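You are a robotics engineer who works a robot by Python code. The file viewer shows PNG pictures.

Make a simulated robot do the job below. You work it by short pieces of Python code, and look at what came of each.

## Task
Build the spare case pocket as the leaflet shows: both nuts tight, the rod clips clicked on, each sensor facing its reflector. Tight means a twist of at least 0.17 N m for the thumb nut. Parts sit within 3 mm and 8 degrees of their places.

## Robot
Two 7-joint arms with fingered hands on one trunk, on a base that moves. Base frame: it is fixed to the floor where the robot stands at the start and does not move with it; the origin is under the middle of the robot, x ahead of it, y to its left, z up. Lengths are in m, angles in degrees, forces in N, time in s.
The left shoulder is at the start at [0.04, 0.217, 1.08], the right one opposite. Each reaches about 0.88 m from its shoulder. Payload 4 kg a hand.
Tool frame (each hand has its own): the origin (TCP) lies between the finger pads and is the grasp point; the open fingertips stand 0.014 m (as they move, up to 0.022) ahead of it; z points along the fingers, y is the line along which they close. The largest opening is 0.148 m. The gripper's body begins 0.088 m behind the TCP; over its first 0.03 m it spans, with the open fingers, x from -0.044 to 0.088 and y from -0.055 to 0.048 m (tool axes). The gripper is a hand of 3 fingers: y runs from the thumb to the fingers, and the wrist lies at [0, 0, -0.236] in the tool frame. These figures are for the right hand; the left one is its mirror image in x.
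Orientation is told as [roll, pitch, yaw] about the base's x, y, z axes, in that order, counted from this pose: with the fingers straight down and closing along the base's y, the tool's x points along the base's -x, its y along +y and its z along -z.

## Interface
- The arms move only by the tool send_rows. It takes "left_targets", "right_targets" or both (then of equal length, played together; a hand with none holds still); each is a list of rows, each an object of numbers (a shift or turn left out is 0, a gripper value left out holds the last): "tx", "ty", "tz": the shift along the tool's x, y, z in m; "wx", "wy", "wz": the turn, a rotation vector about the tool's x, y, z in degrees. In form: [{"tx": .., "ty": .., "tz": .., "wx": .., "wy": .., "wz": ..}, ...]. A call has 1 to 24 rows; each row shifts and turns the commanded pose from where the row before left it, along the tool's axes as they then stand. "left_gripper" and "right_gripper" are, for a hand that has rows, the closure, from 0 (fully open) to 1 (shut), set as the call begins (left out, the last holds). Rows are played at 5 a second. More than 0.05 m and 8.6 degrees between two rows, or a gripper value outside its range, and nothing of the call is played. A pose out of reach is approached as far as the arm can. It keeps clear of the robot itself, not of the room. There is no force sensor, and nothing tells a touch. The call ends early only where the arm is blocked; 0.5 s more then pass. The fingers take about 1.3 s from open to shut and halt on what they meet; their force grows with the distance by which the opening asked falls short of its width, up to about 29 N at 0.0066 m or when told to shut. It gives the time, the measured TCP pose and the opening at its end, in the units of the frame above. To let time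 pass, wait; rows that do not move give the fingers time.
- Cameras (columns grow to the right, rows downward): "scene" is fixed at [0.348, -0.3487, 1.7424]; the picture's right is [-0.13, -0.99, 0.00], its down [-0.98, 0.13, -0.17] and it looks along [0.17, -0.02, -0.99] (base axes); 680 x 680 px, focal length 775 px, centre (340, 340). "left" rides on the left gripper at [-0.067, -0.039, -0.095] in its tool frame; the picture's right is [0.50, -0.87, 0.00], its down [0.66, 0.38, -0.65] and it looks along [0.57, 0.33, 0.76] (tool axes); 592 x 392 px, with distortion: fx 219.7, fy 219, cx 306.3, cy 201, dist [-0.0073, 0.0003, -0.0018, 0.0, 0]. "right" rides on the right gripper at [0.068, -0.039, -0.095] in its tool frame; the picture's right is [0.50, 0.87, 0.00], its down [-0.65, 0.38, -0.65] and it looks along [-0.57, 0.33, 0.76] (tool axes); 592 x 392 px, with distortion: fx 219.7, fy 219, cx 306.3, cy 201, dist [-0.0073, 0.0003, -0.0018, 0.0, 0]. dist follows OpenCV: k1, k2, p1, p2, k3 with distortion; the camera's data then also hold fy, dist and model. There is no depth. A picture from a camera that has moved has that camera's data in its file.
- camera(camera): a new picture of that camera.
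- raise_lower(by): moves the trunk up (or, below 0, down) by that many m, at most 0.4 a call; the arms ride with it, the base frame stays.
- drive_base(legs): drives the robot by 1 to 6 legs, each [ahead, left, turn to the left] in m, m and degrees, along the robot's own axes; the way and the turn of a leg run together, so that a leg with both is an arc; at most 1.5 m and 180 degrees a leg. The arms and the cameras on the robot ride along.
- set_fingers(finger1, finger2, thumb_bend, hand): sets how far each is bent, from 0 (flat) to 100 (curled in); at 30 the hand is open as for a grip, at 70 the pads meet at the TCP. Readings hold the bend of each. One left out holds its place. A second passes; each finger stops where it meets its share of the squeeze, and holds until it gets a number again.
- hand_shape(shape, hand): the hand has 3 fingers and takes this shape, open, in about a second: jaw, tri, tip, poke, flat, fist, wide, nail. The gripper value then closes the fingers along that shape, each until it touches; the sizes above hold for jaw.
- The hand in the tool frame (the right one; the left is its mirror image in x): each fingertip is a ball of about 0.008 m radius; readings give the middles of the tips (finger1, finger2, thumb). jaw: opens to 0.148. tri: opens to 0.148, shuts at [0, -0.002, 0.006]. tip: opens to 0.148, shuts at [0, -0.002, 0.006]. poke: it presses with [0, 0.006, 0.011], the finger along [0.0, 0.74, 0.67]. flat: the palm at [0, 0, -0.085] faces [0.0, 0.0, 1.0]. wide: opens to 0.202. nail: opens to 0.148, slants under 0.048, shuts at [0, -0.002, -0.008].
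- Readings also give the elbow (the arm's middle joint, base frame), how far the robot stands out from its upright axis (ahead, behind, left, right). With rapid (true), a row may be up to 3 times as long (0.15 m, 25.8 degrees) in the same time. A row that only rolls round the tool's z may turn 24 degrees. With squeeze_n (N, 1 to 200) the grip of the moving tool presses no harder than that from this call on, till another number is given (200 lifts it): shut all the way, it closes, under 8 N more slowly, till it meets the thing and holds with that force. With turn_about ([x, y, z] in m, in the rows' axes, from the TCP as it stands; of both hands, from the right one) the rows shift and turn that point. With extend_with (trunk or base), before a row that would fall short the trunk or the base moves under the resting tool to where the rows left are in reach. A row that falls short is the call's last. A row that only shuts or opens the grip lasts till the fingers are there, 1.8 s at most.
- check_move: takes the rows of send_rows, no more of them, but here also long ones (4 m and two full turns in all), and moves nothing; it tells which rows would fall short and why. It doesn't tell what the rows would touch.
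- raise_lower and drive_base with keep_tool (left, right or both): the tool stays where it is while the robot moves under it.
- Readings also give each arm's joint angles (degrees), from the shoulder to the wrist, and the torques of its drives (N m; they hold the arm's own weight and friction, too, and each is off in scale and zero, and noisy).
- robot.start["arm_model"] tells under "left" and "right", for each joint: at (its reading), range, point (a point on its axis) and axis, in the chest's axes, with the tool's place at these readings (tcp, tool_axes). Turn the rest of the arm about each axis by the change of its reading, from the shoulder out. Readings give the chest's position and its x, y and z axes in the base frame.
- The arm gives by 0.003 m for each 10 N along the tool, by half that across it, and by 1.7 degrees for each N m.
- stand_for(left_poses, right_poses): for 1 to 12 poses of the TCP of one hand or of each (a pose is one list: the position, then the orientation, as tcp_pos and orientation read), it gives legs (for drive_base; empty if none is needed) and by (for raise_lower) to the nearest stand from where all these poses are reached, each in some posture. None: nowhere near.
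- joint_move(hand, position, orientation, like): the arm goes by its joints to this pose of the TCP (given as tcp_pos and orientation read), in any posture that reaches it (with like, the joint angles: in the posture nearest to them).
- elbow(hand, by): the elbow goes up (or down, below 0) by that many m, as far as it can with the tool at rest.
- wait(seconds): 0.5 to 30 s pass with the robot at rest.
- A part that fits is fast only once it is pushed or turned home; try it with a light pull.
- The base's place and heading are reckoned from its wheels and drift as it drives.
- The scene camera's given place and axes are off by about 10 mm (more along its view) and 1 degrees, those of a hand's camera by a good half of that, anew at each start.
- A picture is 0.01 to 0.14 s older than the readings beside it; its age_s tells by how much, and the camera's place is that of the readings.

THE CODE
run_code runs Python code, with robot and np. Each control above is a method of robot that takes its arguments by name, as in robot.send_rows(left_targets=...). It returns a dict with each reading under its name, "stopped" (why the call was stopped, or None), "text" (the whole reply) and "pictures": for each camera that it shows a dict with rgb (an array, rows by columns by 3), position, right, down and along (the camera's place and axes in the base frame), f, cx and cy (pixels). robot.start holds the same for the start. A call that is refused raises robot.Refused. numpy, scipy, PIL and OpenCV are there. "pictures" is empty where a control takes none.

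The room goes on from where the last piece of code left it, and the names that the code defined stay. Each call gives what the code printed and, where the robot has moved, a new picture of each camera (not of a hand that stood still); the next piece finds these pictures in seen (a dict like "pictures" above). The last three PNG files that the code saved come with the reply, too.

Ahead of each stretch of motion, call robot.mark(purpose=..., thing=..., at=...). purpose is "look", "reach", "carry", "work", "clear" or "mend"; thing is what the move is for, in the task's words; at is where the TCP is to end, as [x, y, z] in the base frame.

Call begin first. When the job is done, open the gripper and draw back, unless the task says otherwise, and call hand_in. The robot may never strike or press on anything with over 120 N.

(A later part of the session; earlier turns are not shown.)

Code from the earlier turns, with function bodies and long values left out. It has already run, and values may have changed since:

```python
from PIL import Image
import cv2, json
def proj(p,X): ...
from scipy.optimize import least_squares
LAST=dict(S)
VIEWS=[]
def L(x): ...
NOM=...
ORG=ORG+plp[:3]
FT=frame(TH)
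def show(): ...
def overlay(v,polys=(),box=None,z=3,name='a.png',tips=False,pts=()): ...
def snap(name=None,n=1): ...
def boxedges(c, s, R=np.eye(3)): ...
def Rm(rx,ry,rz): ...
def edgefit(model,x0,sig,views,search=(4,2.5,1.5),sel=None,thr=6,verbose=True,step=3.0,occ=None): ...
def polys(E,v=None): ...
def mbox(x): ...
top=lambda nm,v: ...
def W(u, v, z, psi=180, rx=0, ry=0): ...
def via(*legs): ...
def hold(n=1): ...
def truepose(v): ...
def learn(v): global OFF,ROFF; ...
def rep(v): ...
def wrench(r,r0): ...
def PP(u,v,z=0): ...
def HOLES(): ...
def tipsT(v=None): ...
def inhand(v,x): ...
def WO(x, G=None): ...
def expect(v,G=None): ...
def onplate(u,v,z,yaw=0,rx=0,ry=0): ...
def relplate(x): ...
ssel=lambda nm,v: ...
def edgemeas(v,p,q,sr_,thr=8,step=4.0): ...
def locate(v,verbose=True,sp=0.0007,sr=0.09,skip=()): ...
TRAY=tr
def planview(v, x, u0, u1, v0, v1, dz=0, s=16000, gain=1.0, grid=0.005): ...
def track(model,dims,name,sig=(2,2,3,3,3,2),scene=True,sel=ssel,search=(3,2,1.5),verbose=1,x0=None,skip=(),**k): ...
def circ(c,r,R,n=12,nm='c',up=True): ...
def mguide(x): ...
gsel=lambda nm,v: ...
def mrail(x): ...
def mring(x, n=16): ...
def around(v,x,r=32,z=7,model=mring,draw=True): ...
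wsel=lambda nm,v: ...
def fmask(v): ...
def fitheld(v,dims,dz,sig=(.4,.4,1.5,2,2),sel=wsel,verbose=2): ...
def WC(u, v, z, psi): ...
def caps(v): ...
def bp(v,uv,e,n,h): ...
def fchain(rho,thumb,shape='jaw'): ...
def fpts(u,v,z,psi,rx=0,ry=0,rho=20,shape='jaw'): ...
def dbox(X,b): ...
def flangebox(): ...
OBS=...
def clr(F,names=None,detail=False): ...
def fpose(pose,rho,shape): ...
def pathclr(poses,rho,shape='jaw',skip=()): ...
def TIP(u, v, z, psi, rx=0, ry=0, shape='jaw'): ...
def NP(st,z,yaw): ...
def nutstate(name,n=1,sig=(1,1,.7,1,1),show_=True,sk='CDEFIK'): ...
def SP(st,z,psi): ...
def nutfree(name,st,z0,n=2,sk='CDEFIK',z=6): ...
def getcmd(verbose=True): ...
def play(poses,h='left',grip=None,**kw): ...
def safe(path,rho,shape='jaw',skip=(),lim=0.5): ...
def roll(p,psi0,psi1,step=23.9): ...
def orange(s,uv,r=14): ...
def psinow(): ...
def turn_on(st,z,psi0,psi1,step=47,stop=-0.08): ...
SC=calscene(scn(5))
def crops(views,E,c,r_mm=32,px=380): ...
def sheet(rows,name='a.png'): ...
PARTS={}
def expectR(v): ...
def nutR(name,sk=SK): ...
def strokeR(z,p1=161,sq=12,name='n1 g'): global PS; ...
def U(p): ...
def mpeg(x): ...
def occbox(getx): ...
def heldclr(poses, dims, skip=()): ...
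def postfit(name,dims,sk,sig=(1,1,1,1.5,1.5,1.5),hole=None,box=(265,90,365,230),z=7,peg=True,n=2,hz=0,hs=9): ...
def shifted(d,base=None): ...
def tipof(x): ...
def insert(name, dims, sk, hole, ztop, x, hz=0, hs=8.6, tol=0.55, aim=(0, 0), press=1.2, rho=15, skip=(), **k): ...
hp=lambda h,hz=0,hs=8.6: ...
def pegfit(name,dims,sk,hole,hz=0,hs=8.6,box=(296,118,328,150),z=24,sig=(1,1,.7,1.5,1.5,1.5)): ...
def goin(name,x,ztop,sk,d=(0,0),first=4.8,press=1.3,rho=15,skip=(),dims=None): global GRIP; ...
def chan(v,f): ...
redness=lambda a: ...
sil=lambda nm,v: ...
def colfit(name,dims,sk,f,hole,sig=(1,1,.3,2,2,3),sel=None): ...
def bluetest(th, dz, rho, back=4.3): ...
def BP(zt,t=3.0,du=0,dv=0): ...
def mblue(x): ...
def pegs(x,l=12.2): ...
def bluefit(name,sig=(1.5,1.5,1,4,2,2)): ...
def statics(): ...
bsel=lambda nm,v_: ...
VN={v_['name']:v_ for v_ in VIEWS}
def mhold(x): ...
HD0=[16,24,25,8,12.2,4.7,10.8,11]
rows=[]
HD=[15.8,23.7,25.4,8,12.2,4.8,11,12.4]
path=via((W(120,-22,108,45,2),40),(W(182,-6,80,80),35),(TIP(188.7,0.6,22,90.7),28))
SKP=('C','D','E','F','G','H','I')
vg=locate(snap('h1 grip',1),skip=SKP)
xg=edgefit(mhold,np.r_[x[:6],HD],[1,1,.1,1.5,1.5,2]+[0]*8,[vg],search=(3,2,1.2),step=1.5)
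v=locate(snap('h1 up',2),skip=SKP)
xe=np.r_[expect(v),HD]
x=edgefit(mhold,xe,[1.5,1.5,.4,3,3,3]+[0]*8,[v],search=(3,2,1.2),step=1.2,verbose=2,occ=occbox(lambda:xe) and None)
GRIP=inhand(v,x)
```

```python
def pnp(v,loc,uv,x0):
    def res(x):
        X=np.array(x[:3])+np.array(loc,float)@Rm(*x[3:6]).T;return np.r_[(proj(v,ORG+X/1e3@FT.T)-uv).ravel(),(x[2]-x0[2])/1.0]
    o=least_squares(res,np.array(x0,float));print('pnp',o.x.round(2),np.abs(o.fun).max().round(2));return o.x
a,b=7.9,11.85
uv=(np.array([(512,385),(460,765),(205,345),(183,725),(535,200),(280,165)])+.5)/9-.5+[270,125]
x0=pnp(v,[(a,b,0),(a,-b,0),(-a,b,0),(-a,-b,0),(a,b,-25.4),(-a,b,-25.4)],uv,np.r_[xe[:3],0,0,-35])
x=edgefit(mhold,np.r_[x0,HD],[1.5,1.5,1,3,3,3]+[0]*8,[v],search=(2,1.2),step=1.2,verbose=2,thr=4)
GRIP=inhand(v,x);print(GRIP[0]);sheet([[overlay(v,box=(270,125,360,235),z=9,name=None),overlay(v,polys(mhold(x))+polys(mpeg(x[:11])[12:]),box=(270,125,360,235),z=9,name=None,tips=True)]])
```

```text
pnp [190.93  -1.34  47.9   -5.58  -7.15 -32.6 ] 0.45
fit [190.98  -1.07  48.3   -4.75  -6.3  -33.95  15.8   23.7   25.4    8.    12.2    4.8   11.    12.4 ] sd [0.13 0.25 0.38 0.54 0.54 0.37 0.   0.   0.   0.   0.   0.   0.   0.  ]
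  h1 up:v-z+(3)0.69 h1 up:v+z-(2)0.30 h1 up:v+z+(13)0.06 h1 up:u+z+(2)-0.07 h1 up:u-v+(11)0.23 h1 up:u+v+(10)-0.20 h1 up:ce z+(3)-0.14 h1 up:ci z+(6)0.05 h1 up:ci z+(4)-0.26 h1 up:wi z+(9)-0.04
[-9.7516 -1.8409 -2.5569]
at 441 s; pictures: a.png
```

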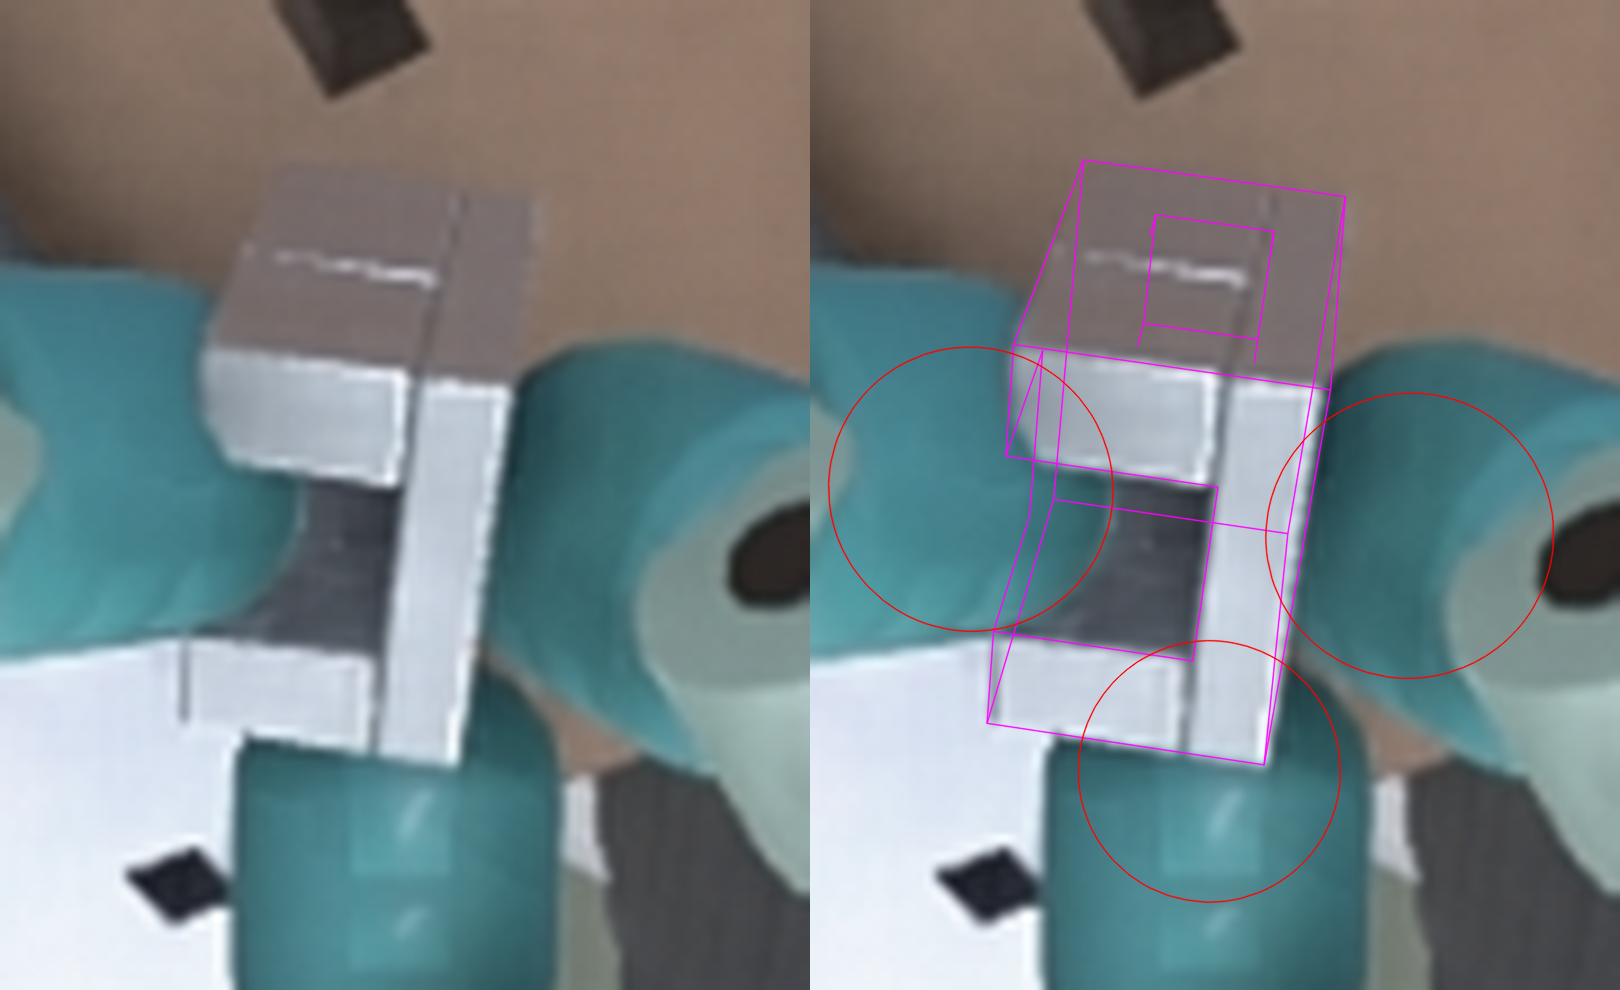

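```python
robot.mark(purpose="carry",thing="rod holder",at=L(WO(onplate(140,-47,25.4))[0]))
OFF=np.array([0.5,0.6,-1.6]);ROFF=np.array([0.1,0,0.1]);RH=[15.6,10,13.3]
print(truepose({'true':WO(onplate(140,-47,25.4))}),clr(fpose(WO(onplate(140,-47,25.4)),RH,'jaw')))
path=via((WO([178,-38,52,-2,-3,-15]),16),(WO(onplate(142,-47,47)),16),(WO(onplate(140,-47,41.5)),6))
play(safe(heldclr(path,[16,24,37.6]),RH));show();print(LAST['left_joint angles'])
def holdfit(name,hole,sig=(1.5,1.5,.5,3,3,3),sk=SKP+('J','K'),search=(3,2,1.2)):
    v=locate(snap(name,2),skip=sk);rep(v);xe=np.r_[expect(v),HD];print('expect',relplate(xe))
    x=edgefit(mhold,xe,list(sig)+[0]*8,[v],search=search,step=1.0,verbose=1,thr=4);print('top',relplate(x),'tip',relplate(np.r_[tipof(x),0,0,0])[:3],'in hand',inhand(v,x)[0].round(2))
    sheet([[overlay(v,box=(270,125,360,235),z=9,name=None),overlay(v,polys(mhold(x))+polys(mpeg(x[:11])[12:])+hp(hole),box=(270,125,360,235),z=9,name=None)]]);return v,x
v,x=holdfit('h1 over',NOM['K'])
```

```text
(array([144.8918, -69.4169,  23.249 ]), np.float64(126.61117239944473), array([4.6159, 6.4622])) 7.1
held {'plate': 3.9}
clear {'dark': 23.8, 'guide': 22.1, 'plate': 23.2, 'nutR': 14.6, 'redI': 7.6} rows 7 ['every row is in reach']
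shape jaw w 0.0166 bend [66.0, 69.0, 66.0] tips [[-13.7, 7.4, 6.1], [10.1, 5.0, 4.1], [0.0, -12.7, 3.4]]
[61.9, 53.5, -105.3, 137.9, -164.1, 105.0, 32.0]
h1 over {'t7': 0.34} eF(44)-0.00 eR(13)-0.00 d [-0.75  0.76 -0.43] sd [0.11 0.27 0.5 ]
true [145.38 -68.25  38.07] psi 126.66 tilt [4.43 6.53] true-cmd [ 0.49  1.17 -1.28] [-0.18  0.06  0.06]
expect [140.01 -46.41  41.78  -0.28   0.07  -0.04]
fit [141.13 -60.43  41.7    0.71  -2.32   2.67  15.8   23.7   25.4    8.    12.2    4.8   11.    12.4 ] sd [0.03 0.14 0.23 0.22 0.45 0.26 0.   0.   0.   0.   0.   0.   0.   0.  ]
top [139.71 -47.28  41.7    0.71  -2.32   1.36] tip [141.22 -46.77   4.13] in hand [-9.21 -1.09 -2.51]
at 443 s; pictures: scene, left, a.png
```

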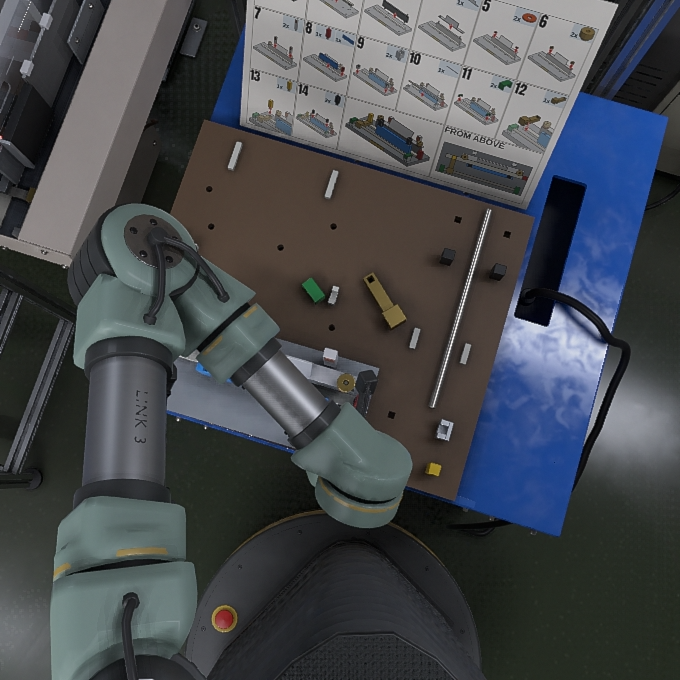

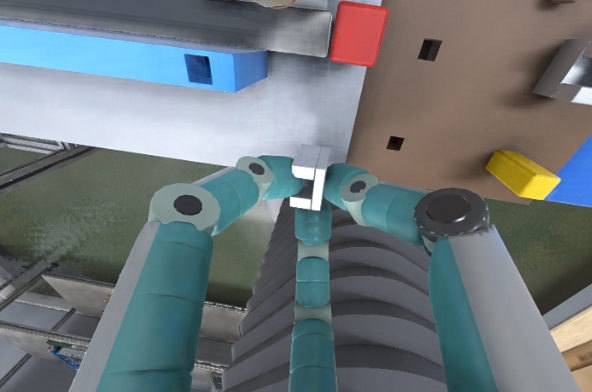

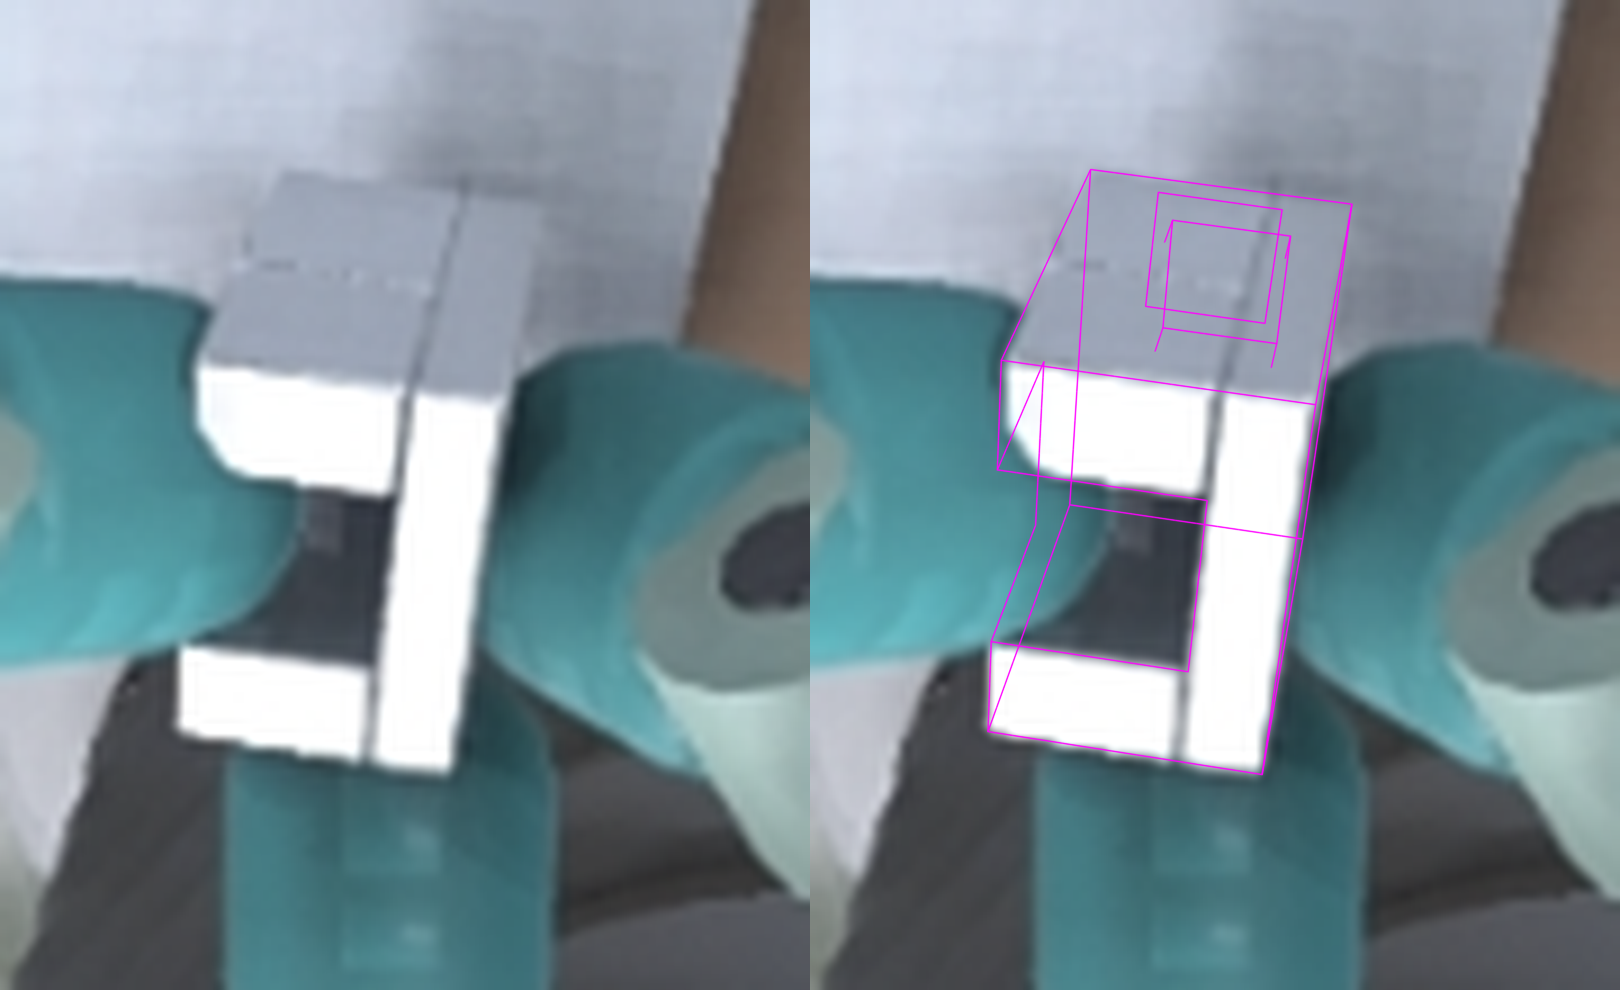

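```python
TRAY['t10']=np.array([192.65,0.62,-17.4]);TRAY['t7']=np.array([192.9,-51.4,-17.4])
VIEWS.pop();v,x=holdfit('h1 over',NOM['K'],sig=(1.5,1.5,.4,3,3,3))
learn(v);GRIP=inhand(v,x)
play(safe(via((WO(onplate(140,-47,38.6)),3)),RH));print(LAST['left_joint angles'])
v,x=holdfit('h1 near',NOM['K'],sig=(1,1,.3,1.5,1.5,1.5),search=(2,1.2))
```

```text
h1 over {'t7': 0.32, 't10': 0.1} eF(43)-0.01 eR(13)-0.02 d [-0.75  0.79 -0.42] sd [0.1  0.13 0.28]
true [145.38 -68.22  38.08] psi 126.65 tilt [4.44 6.55] true-cmd [ 0.49  1.19 -1.27] [-0.17  0.09  0.04]
expect [140.01 -46.38  41.79  -0.27   0.09  -0.06]
fit [141.14 -60.33  41.8    0.61  -2.18   2.57  15.8   23.7   25.4    8.    12.2    4.8   11.    12.4 ] sd [0.03 0.13 0.22 0.22 0.46 0.29 0.   0.   0.   0.   0.   0.   0.   0.  ]
top [139.72 -47.17  41.8    0.61  -2.18   1.27] tip [141.14 -46.74   4.23] in hand [-9.28 -1.14 -2.59]
clear {'plate': 20.3} rows 2 ['every row is in reach']
[62.5, 51.9, -106.0, 136.5, -163.0, 106.2, 30.3]
h1 near {'t7': 0.18, 't10': 0.06} eF(44)-0.01 eR(12)0.01 d [ 0.31  0.47 -0.14] sd [0.08 0.13 0.26]
true [145.75 -68.36  34.96] psi 125.26 tilt [3.94 8.5 ] true-cmd [ 0.9   1.02 -1.13] [-0.18 -0.02 -0.11]
expect [140.43 -47.18  38.73  -0.01  -0.1   -0.15]
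fit [141.68 -60.41  38.87   0.23  -0.87   0.25  15.8   23.7   25.4    8.    12.2    4.8   11.    12.4 ] sd [0.03 0.12 0.18 0.21 0.35 0.28 0.   0.   0.   0.   0.   0.   0.   0.  ]
top [140.25 -47.26  38.87   0.23  -0.87  -1.06] tip [140.82 -47.13   1.28] in hand [-9.32 -0.94 -2.71]
at 444 s; pictures: scene, left, a.png
```

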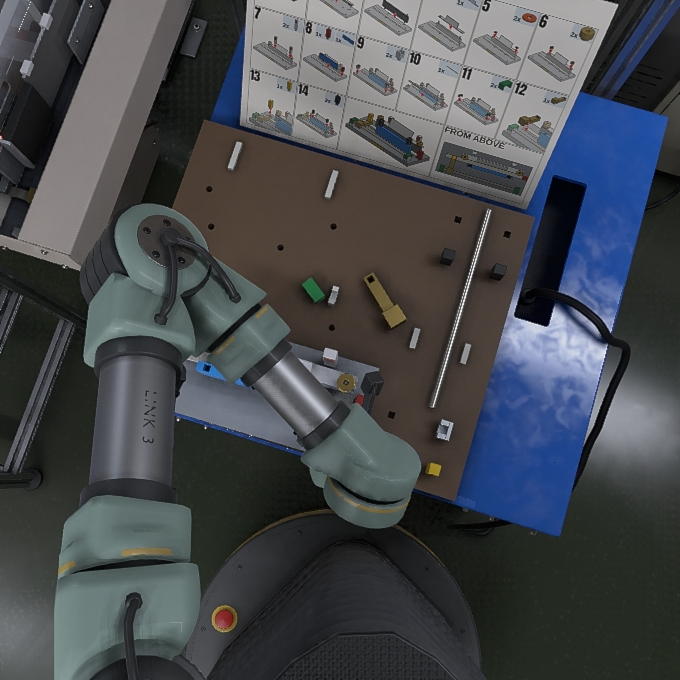

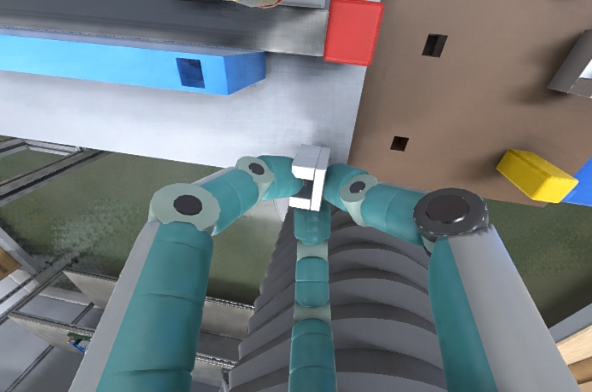

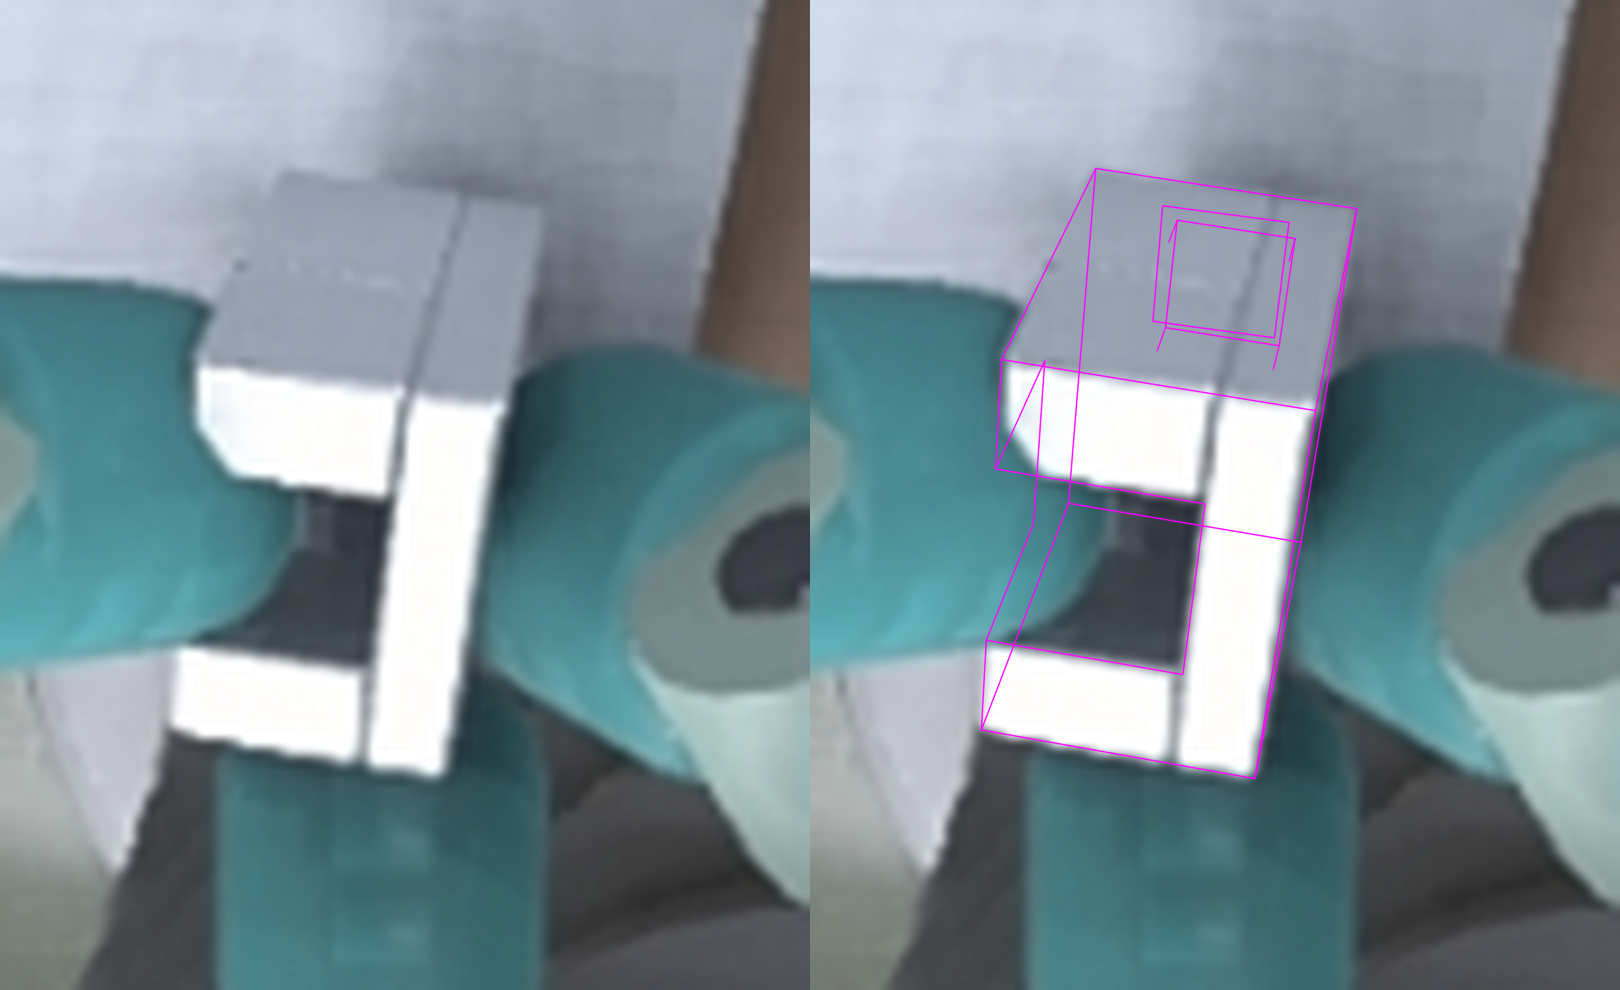

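```python
v,x=holdfit('h1 near2',NOM['K'])
show()
print(LAST['left_joint torques'])
Image.fromarray(cv2.resize(v['rgb'],None,fx=2,fy=2,interpolation=cv2.INTER_CUBIC)).save('b.png')
```

```text
h1 near2 {'t7': 0.17, 't10': 0.06} eF(44)-0.01 eR(12)0.02 d [ 0.3   0.47 -0.13] sd [0.08 0.13 0.26]
true [145.75 -68.35  34.97] psi 125.26 tilt [3.94 8.5 ] true-cmd [ 0.9   1.02 -1.12] [-0.18 -0.02 -0.11]
expect [140.42 -47.17  38.74  -0.01  -0.1   -0.16]
fit [141.67 -60.3   39.     0.08  -0.89   0.24  15.8   23.7   25.4    8.    12.2    4.8   11.    12.4 ] sd [0.04 0.13 0.22 0.2  0.36 0.3  0.   0.   0.   0.   0.   0.   0.   0.  ]
top [140.25 -47.15  39.     0.08  -0.89  -1.07] tip [140.83 -47.12   1.4 ] in hand [-9.42 -0.99 -2.82]
shape jaw w 0.0163 bend [66.0, 69.0, 66.0] tips [[-13.7, 7.4, 6.1], [10.6, 5.8, 4.6], [0.0, -12.7, 3.4]]
[13.44, 2.34, 0.09, 2.85, 0.25, -0.15, 0.08]
at 444 s; pictures: a.png, b.png
```

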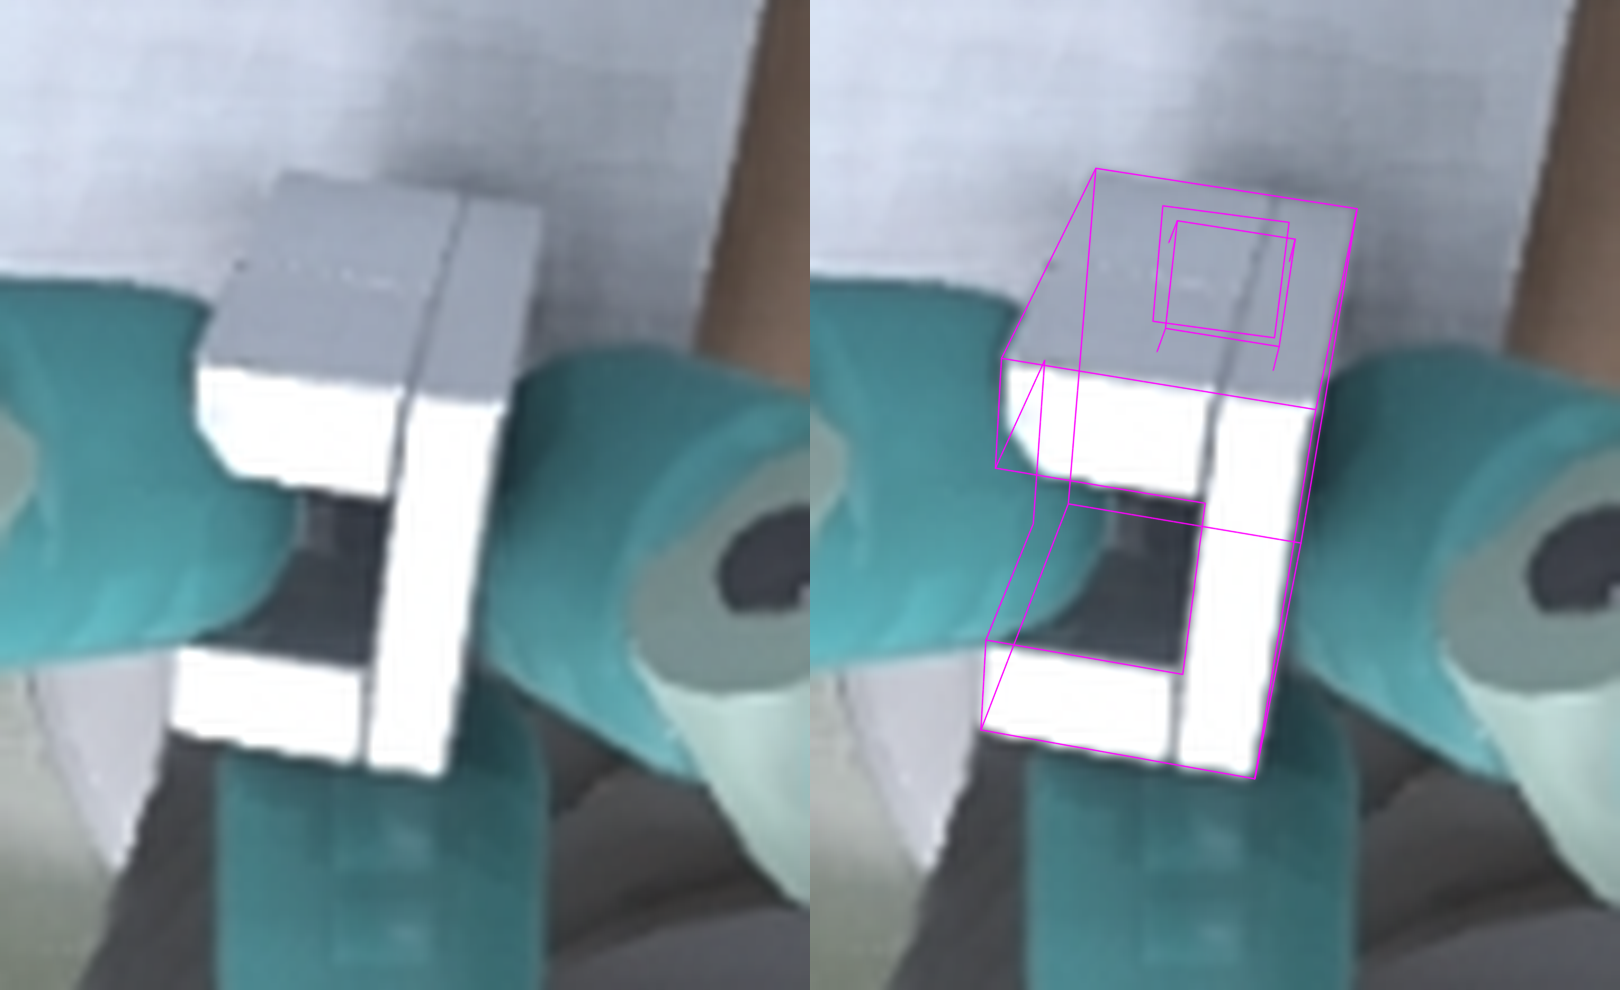

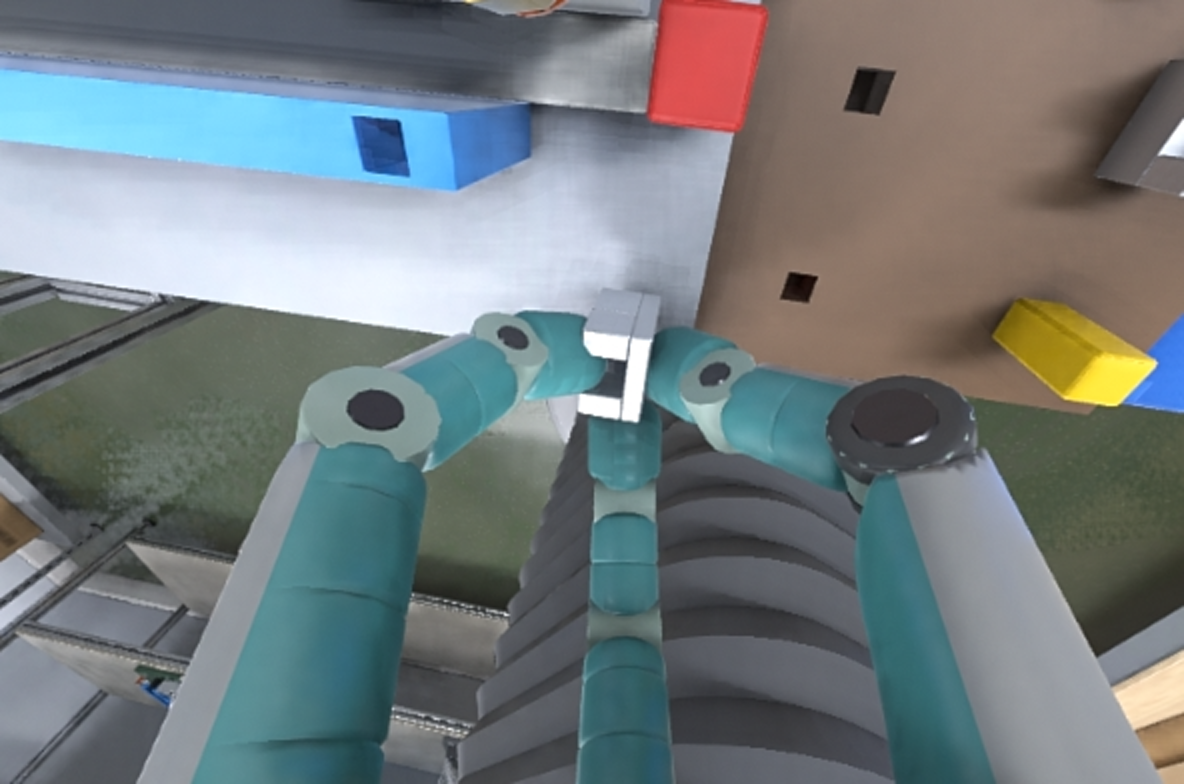

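```python
learn(v);GRIP=inhand(v,x);T0=LAST['left_joint torques']
robot.mark(purpose='carry',thing='right rod holder',at=L(shifted([-0.8,0.1,-13.5])[0]))
play(via((shifted([-0.8,0.1,-0.5]),2),(shifted([-0.8,0.1,-2.7]),1.2)))
v,x=holdfit('h1 touch',NOM['K']);print(wrench(LAST,T0))
```

```text
h1 touch {'t7': 0.28, 't10': 0.04} eF(43)-0.05 eR(12)0.02 d [-1.41 -0.56 -0.18] sd [0.08 0.12 0.26]
true [145.06 -68.71  31.99] psi 125.38 tilt [4.01 8.4 ] true-cmd [ 1.01  0.56 -1.4 ] [-0.09 -0.12  0.01]
expect [139.53 -47.51  36.02   0.16  -1.    -0.95]
fit [140.78 -61.04  35.97   1.23  -1.89   1.4   15.8   23.7   25.4    8.    12.2    4.8   11.    12.4 ] sd [0.03 0.14 0.22 0.22 0.36 0.23 0.   0.   0.   0.   0.   0.   0.   0.  ]
top [139.35 -47.88  35.97   1.23  -1.89   0.09] tip [140.58 -47.07  -1.6 ] in hand [-9.21 -0.64 -2.77]
(array([ 2.4, -3.1, -1.8]), array([-1.49, -1.47,  0.17,  0.87, -0.01,  0.11,  0.14]))
at 445 s; pictures: scene, a.png
```

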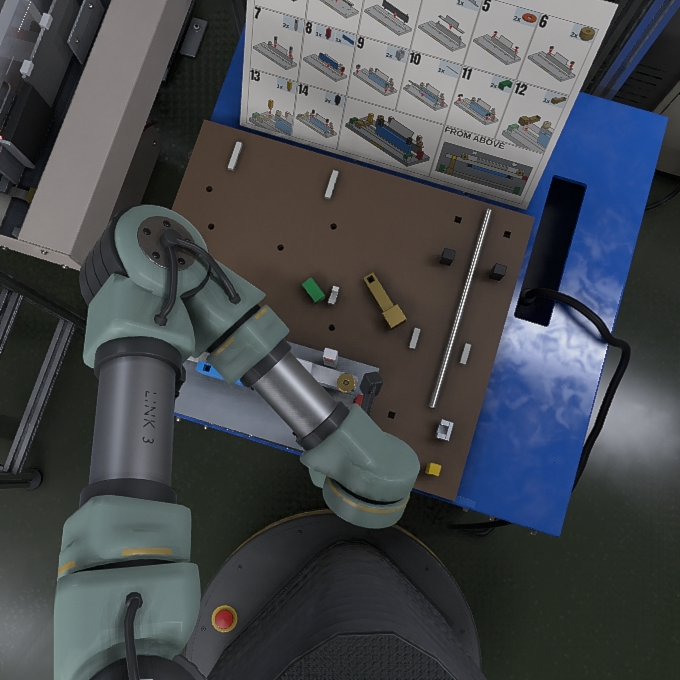

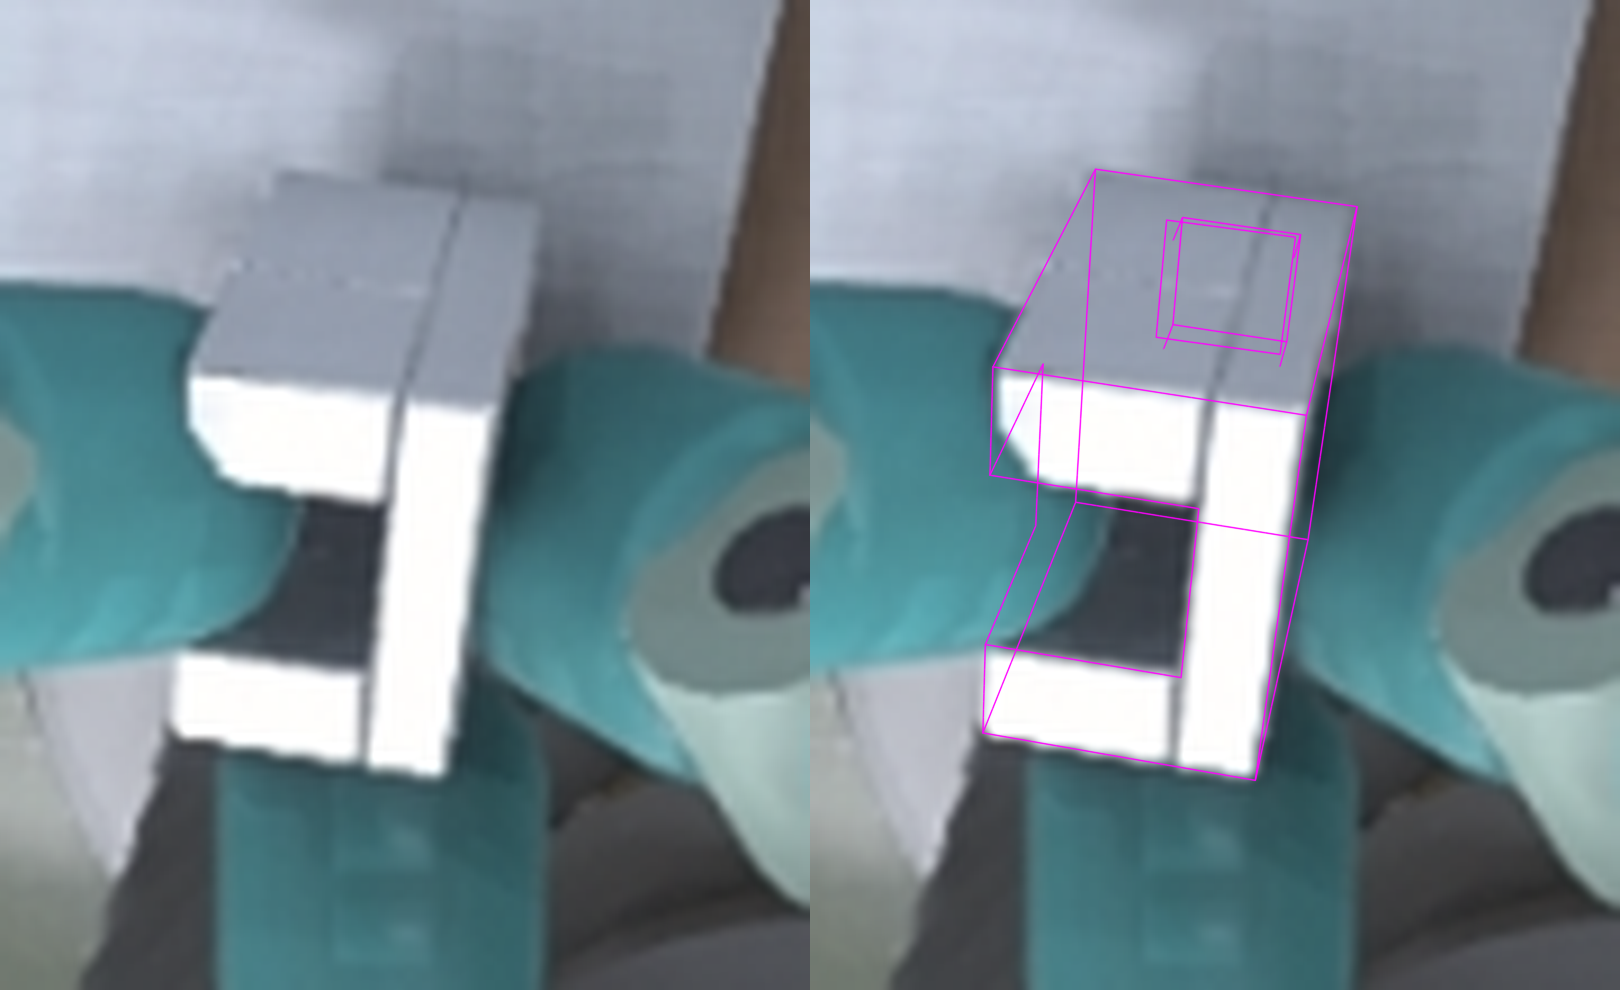

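```python
play(via((shifted([0.4,0.4,-2.6]),1.3)))
v,x=holdfit('h1 in',NOM['K'],sig=(1.5,1.5,2,3,3,3));print(wrench(LAST,T0));show()
```

```text
h1 in {'t7': 0.33, 't10': 0.15} eF(42)-0.02 eR(12)-0.03 d [0.03 0.42 0.59] sd [0.08 0.12 0.26]
true [145.85 -68.97  29.92] psi 125.31 tilt [4.01 8.56] true-cmd [ 1.4  -0.1  -0.87] [-0.1   0.04 -0.07]
expect [140.34 -47.78  33.96   0.15  -0.83  -1.03]
fit [141.59 -61.41  34.21   1.99  -0.85   0.86  15.8   23.7   25.4    8.    12.2    4.8   11.    12.4 ] sd [0.03 0.16 0.25 0.22 0.34 0.25 0.   0.   0.   0.   0.   0.   0.   0.  ]
top [140.14 -48.26  34.21   1.99  -0.85  -0.45] tip [140.71 -46.96  -3.36] in hand [-9.17 -0.54 -3.07]
(array([ 0.7, -0.2, -3. ]), array([-1.05, -0.23,  0.44, -0.49,  0.22, -0.03,  0.06]))
shape jaw w 0.0161 bend [66.0, 69.0, 66.0] tips [[-13.7, 7.4, 6.1], [9.0, 6.0, 4.3], [0.0, -12.7, 3.4]]
at 446 s; pictures: scene, a.png
```

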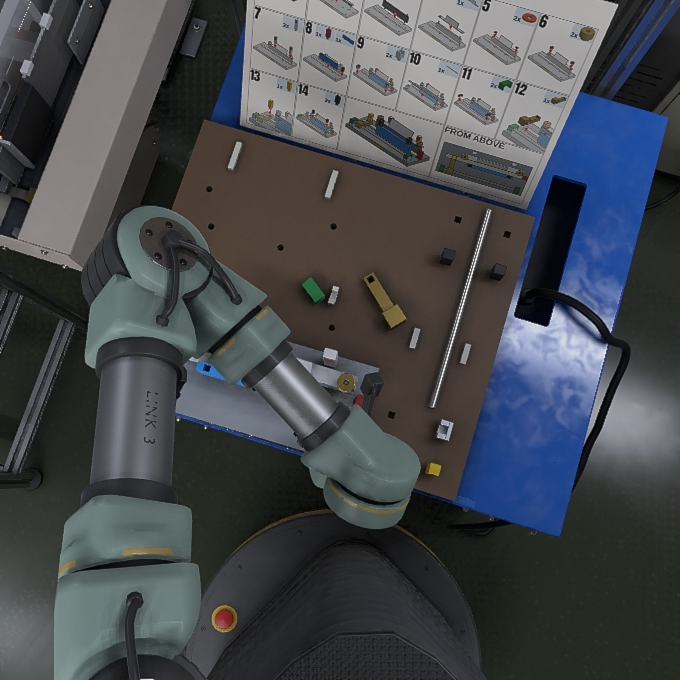

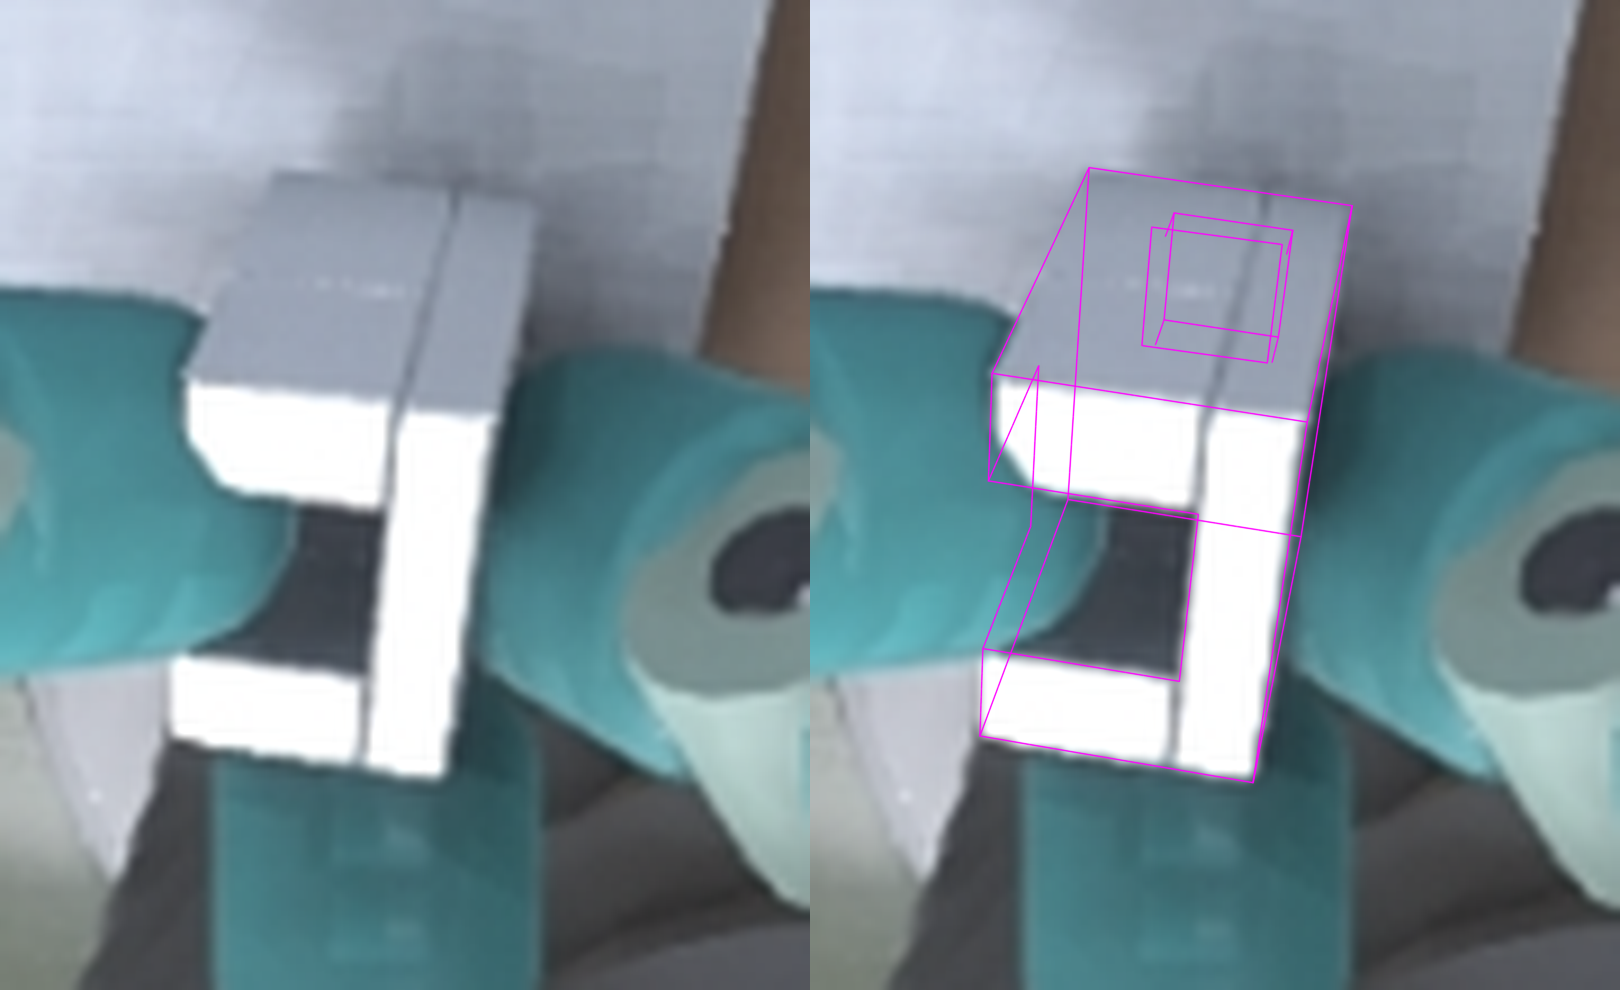

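```python
play(safe(via((shifted([0.1,1.0,-2]),2),(shifted([0.1,1.1,-10.0]),2.2)),15))
v,x=holdfit('h1 home',NOM['K'],sig=(1.5,1.5,2,3,3,3));print(wrench(LAST,T0));show()
```

```text
clear {'plate': 5.0, 'blueP': 21.7} rows 6 ['every row is in reach']
h1 home {'t7': 0.28, 't10': 0.1} eF(38)-0.05 eR(10)-0.02 d [0.31 0.19 0.28] sd [0.08 0.11 0.24]
true [145.8  -67.63  21.81] psi 125.31 tilt [4.   8.53] true-cmd [1.26 0.14 1.01] [-0.11  0.02 -0.06]
expect [140.32 -46.44  25.85   0.15  -0.86  -1.02]
fit [141.61 -59.71  26.85   1.    -1.21   1.12  15.8   23.7   25.4    8.    12.2    4.8   11.    12.4 ] sd [0.04 0.2  0.31 0.32 0.42 0.32 0.   0.   0.   0.   0.   0.   0.   0.  ]
top [140.2  -46.57  26.85   1.    -1.21  -0.19] tip [141.   -45.91 -10.74] in hand [-9.53 -0.74 -3.79]
(array([ 2.6, -1.8, -6.8]), array([-1.81, -1.67, -0.7 , -0.19, -0.27, -0.11,  0.15]))
shape jaw w 0.0162 bend [67.0, 69.0, 66.0] tips [[-13.9, 7.2, 3.3], [9.0, 6.0, 4.3], [0.0, -12.7, 3.4]]
at 448 s; pictures: scene, left, a.png
```

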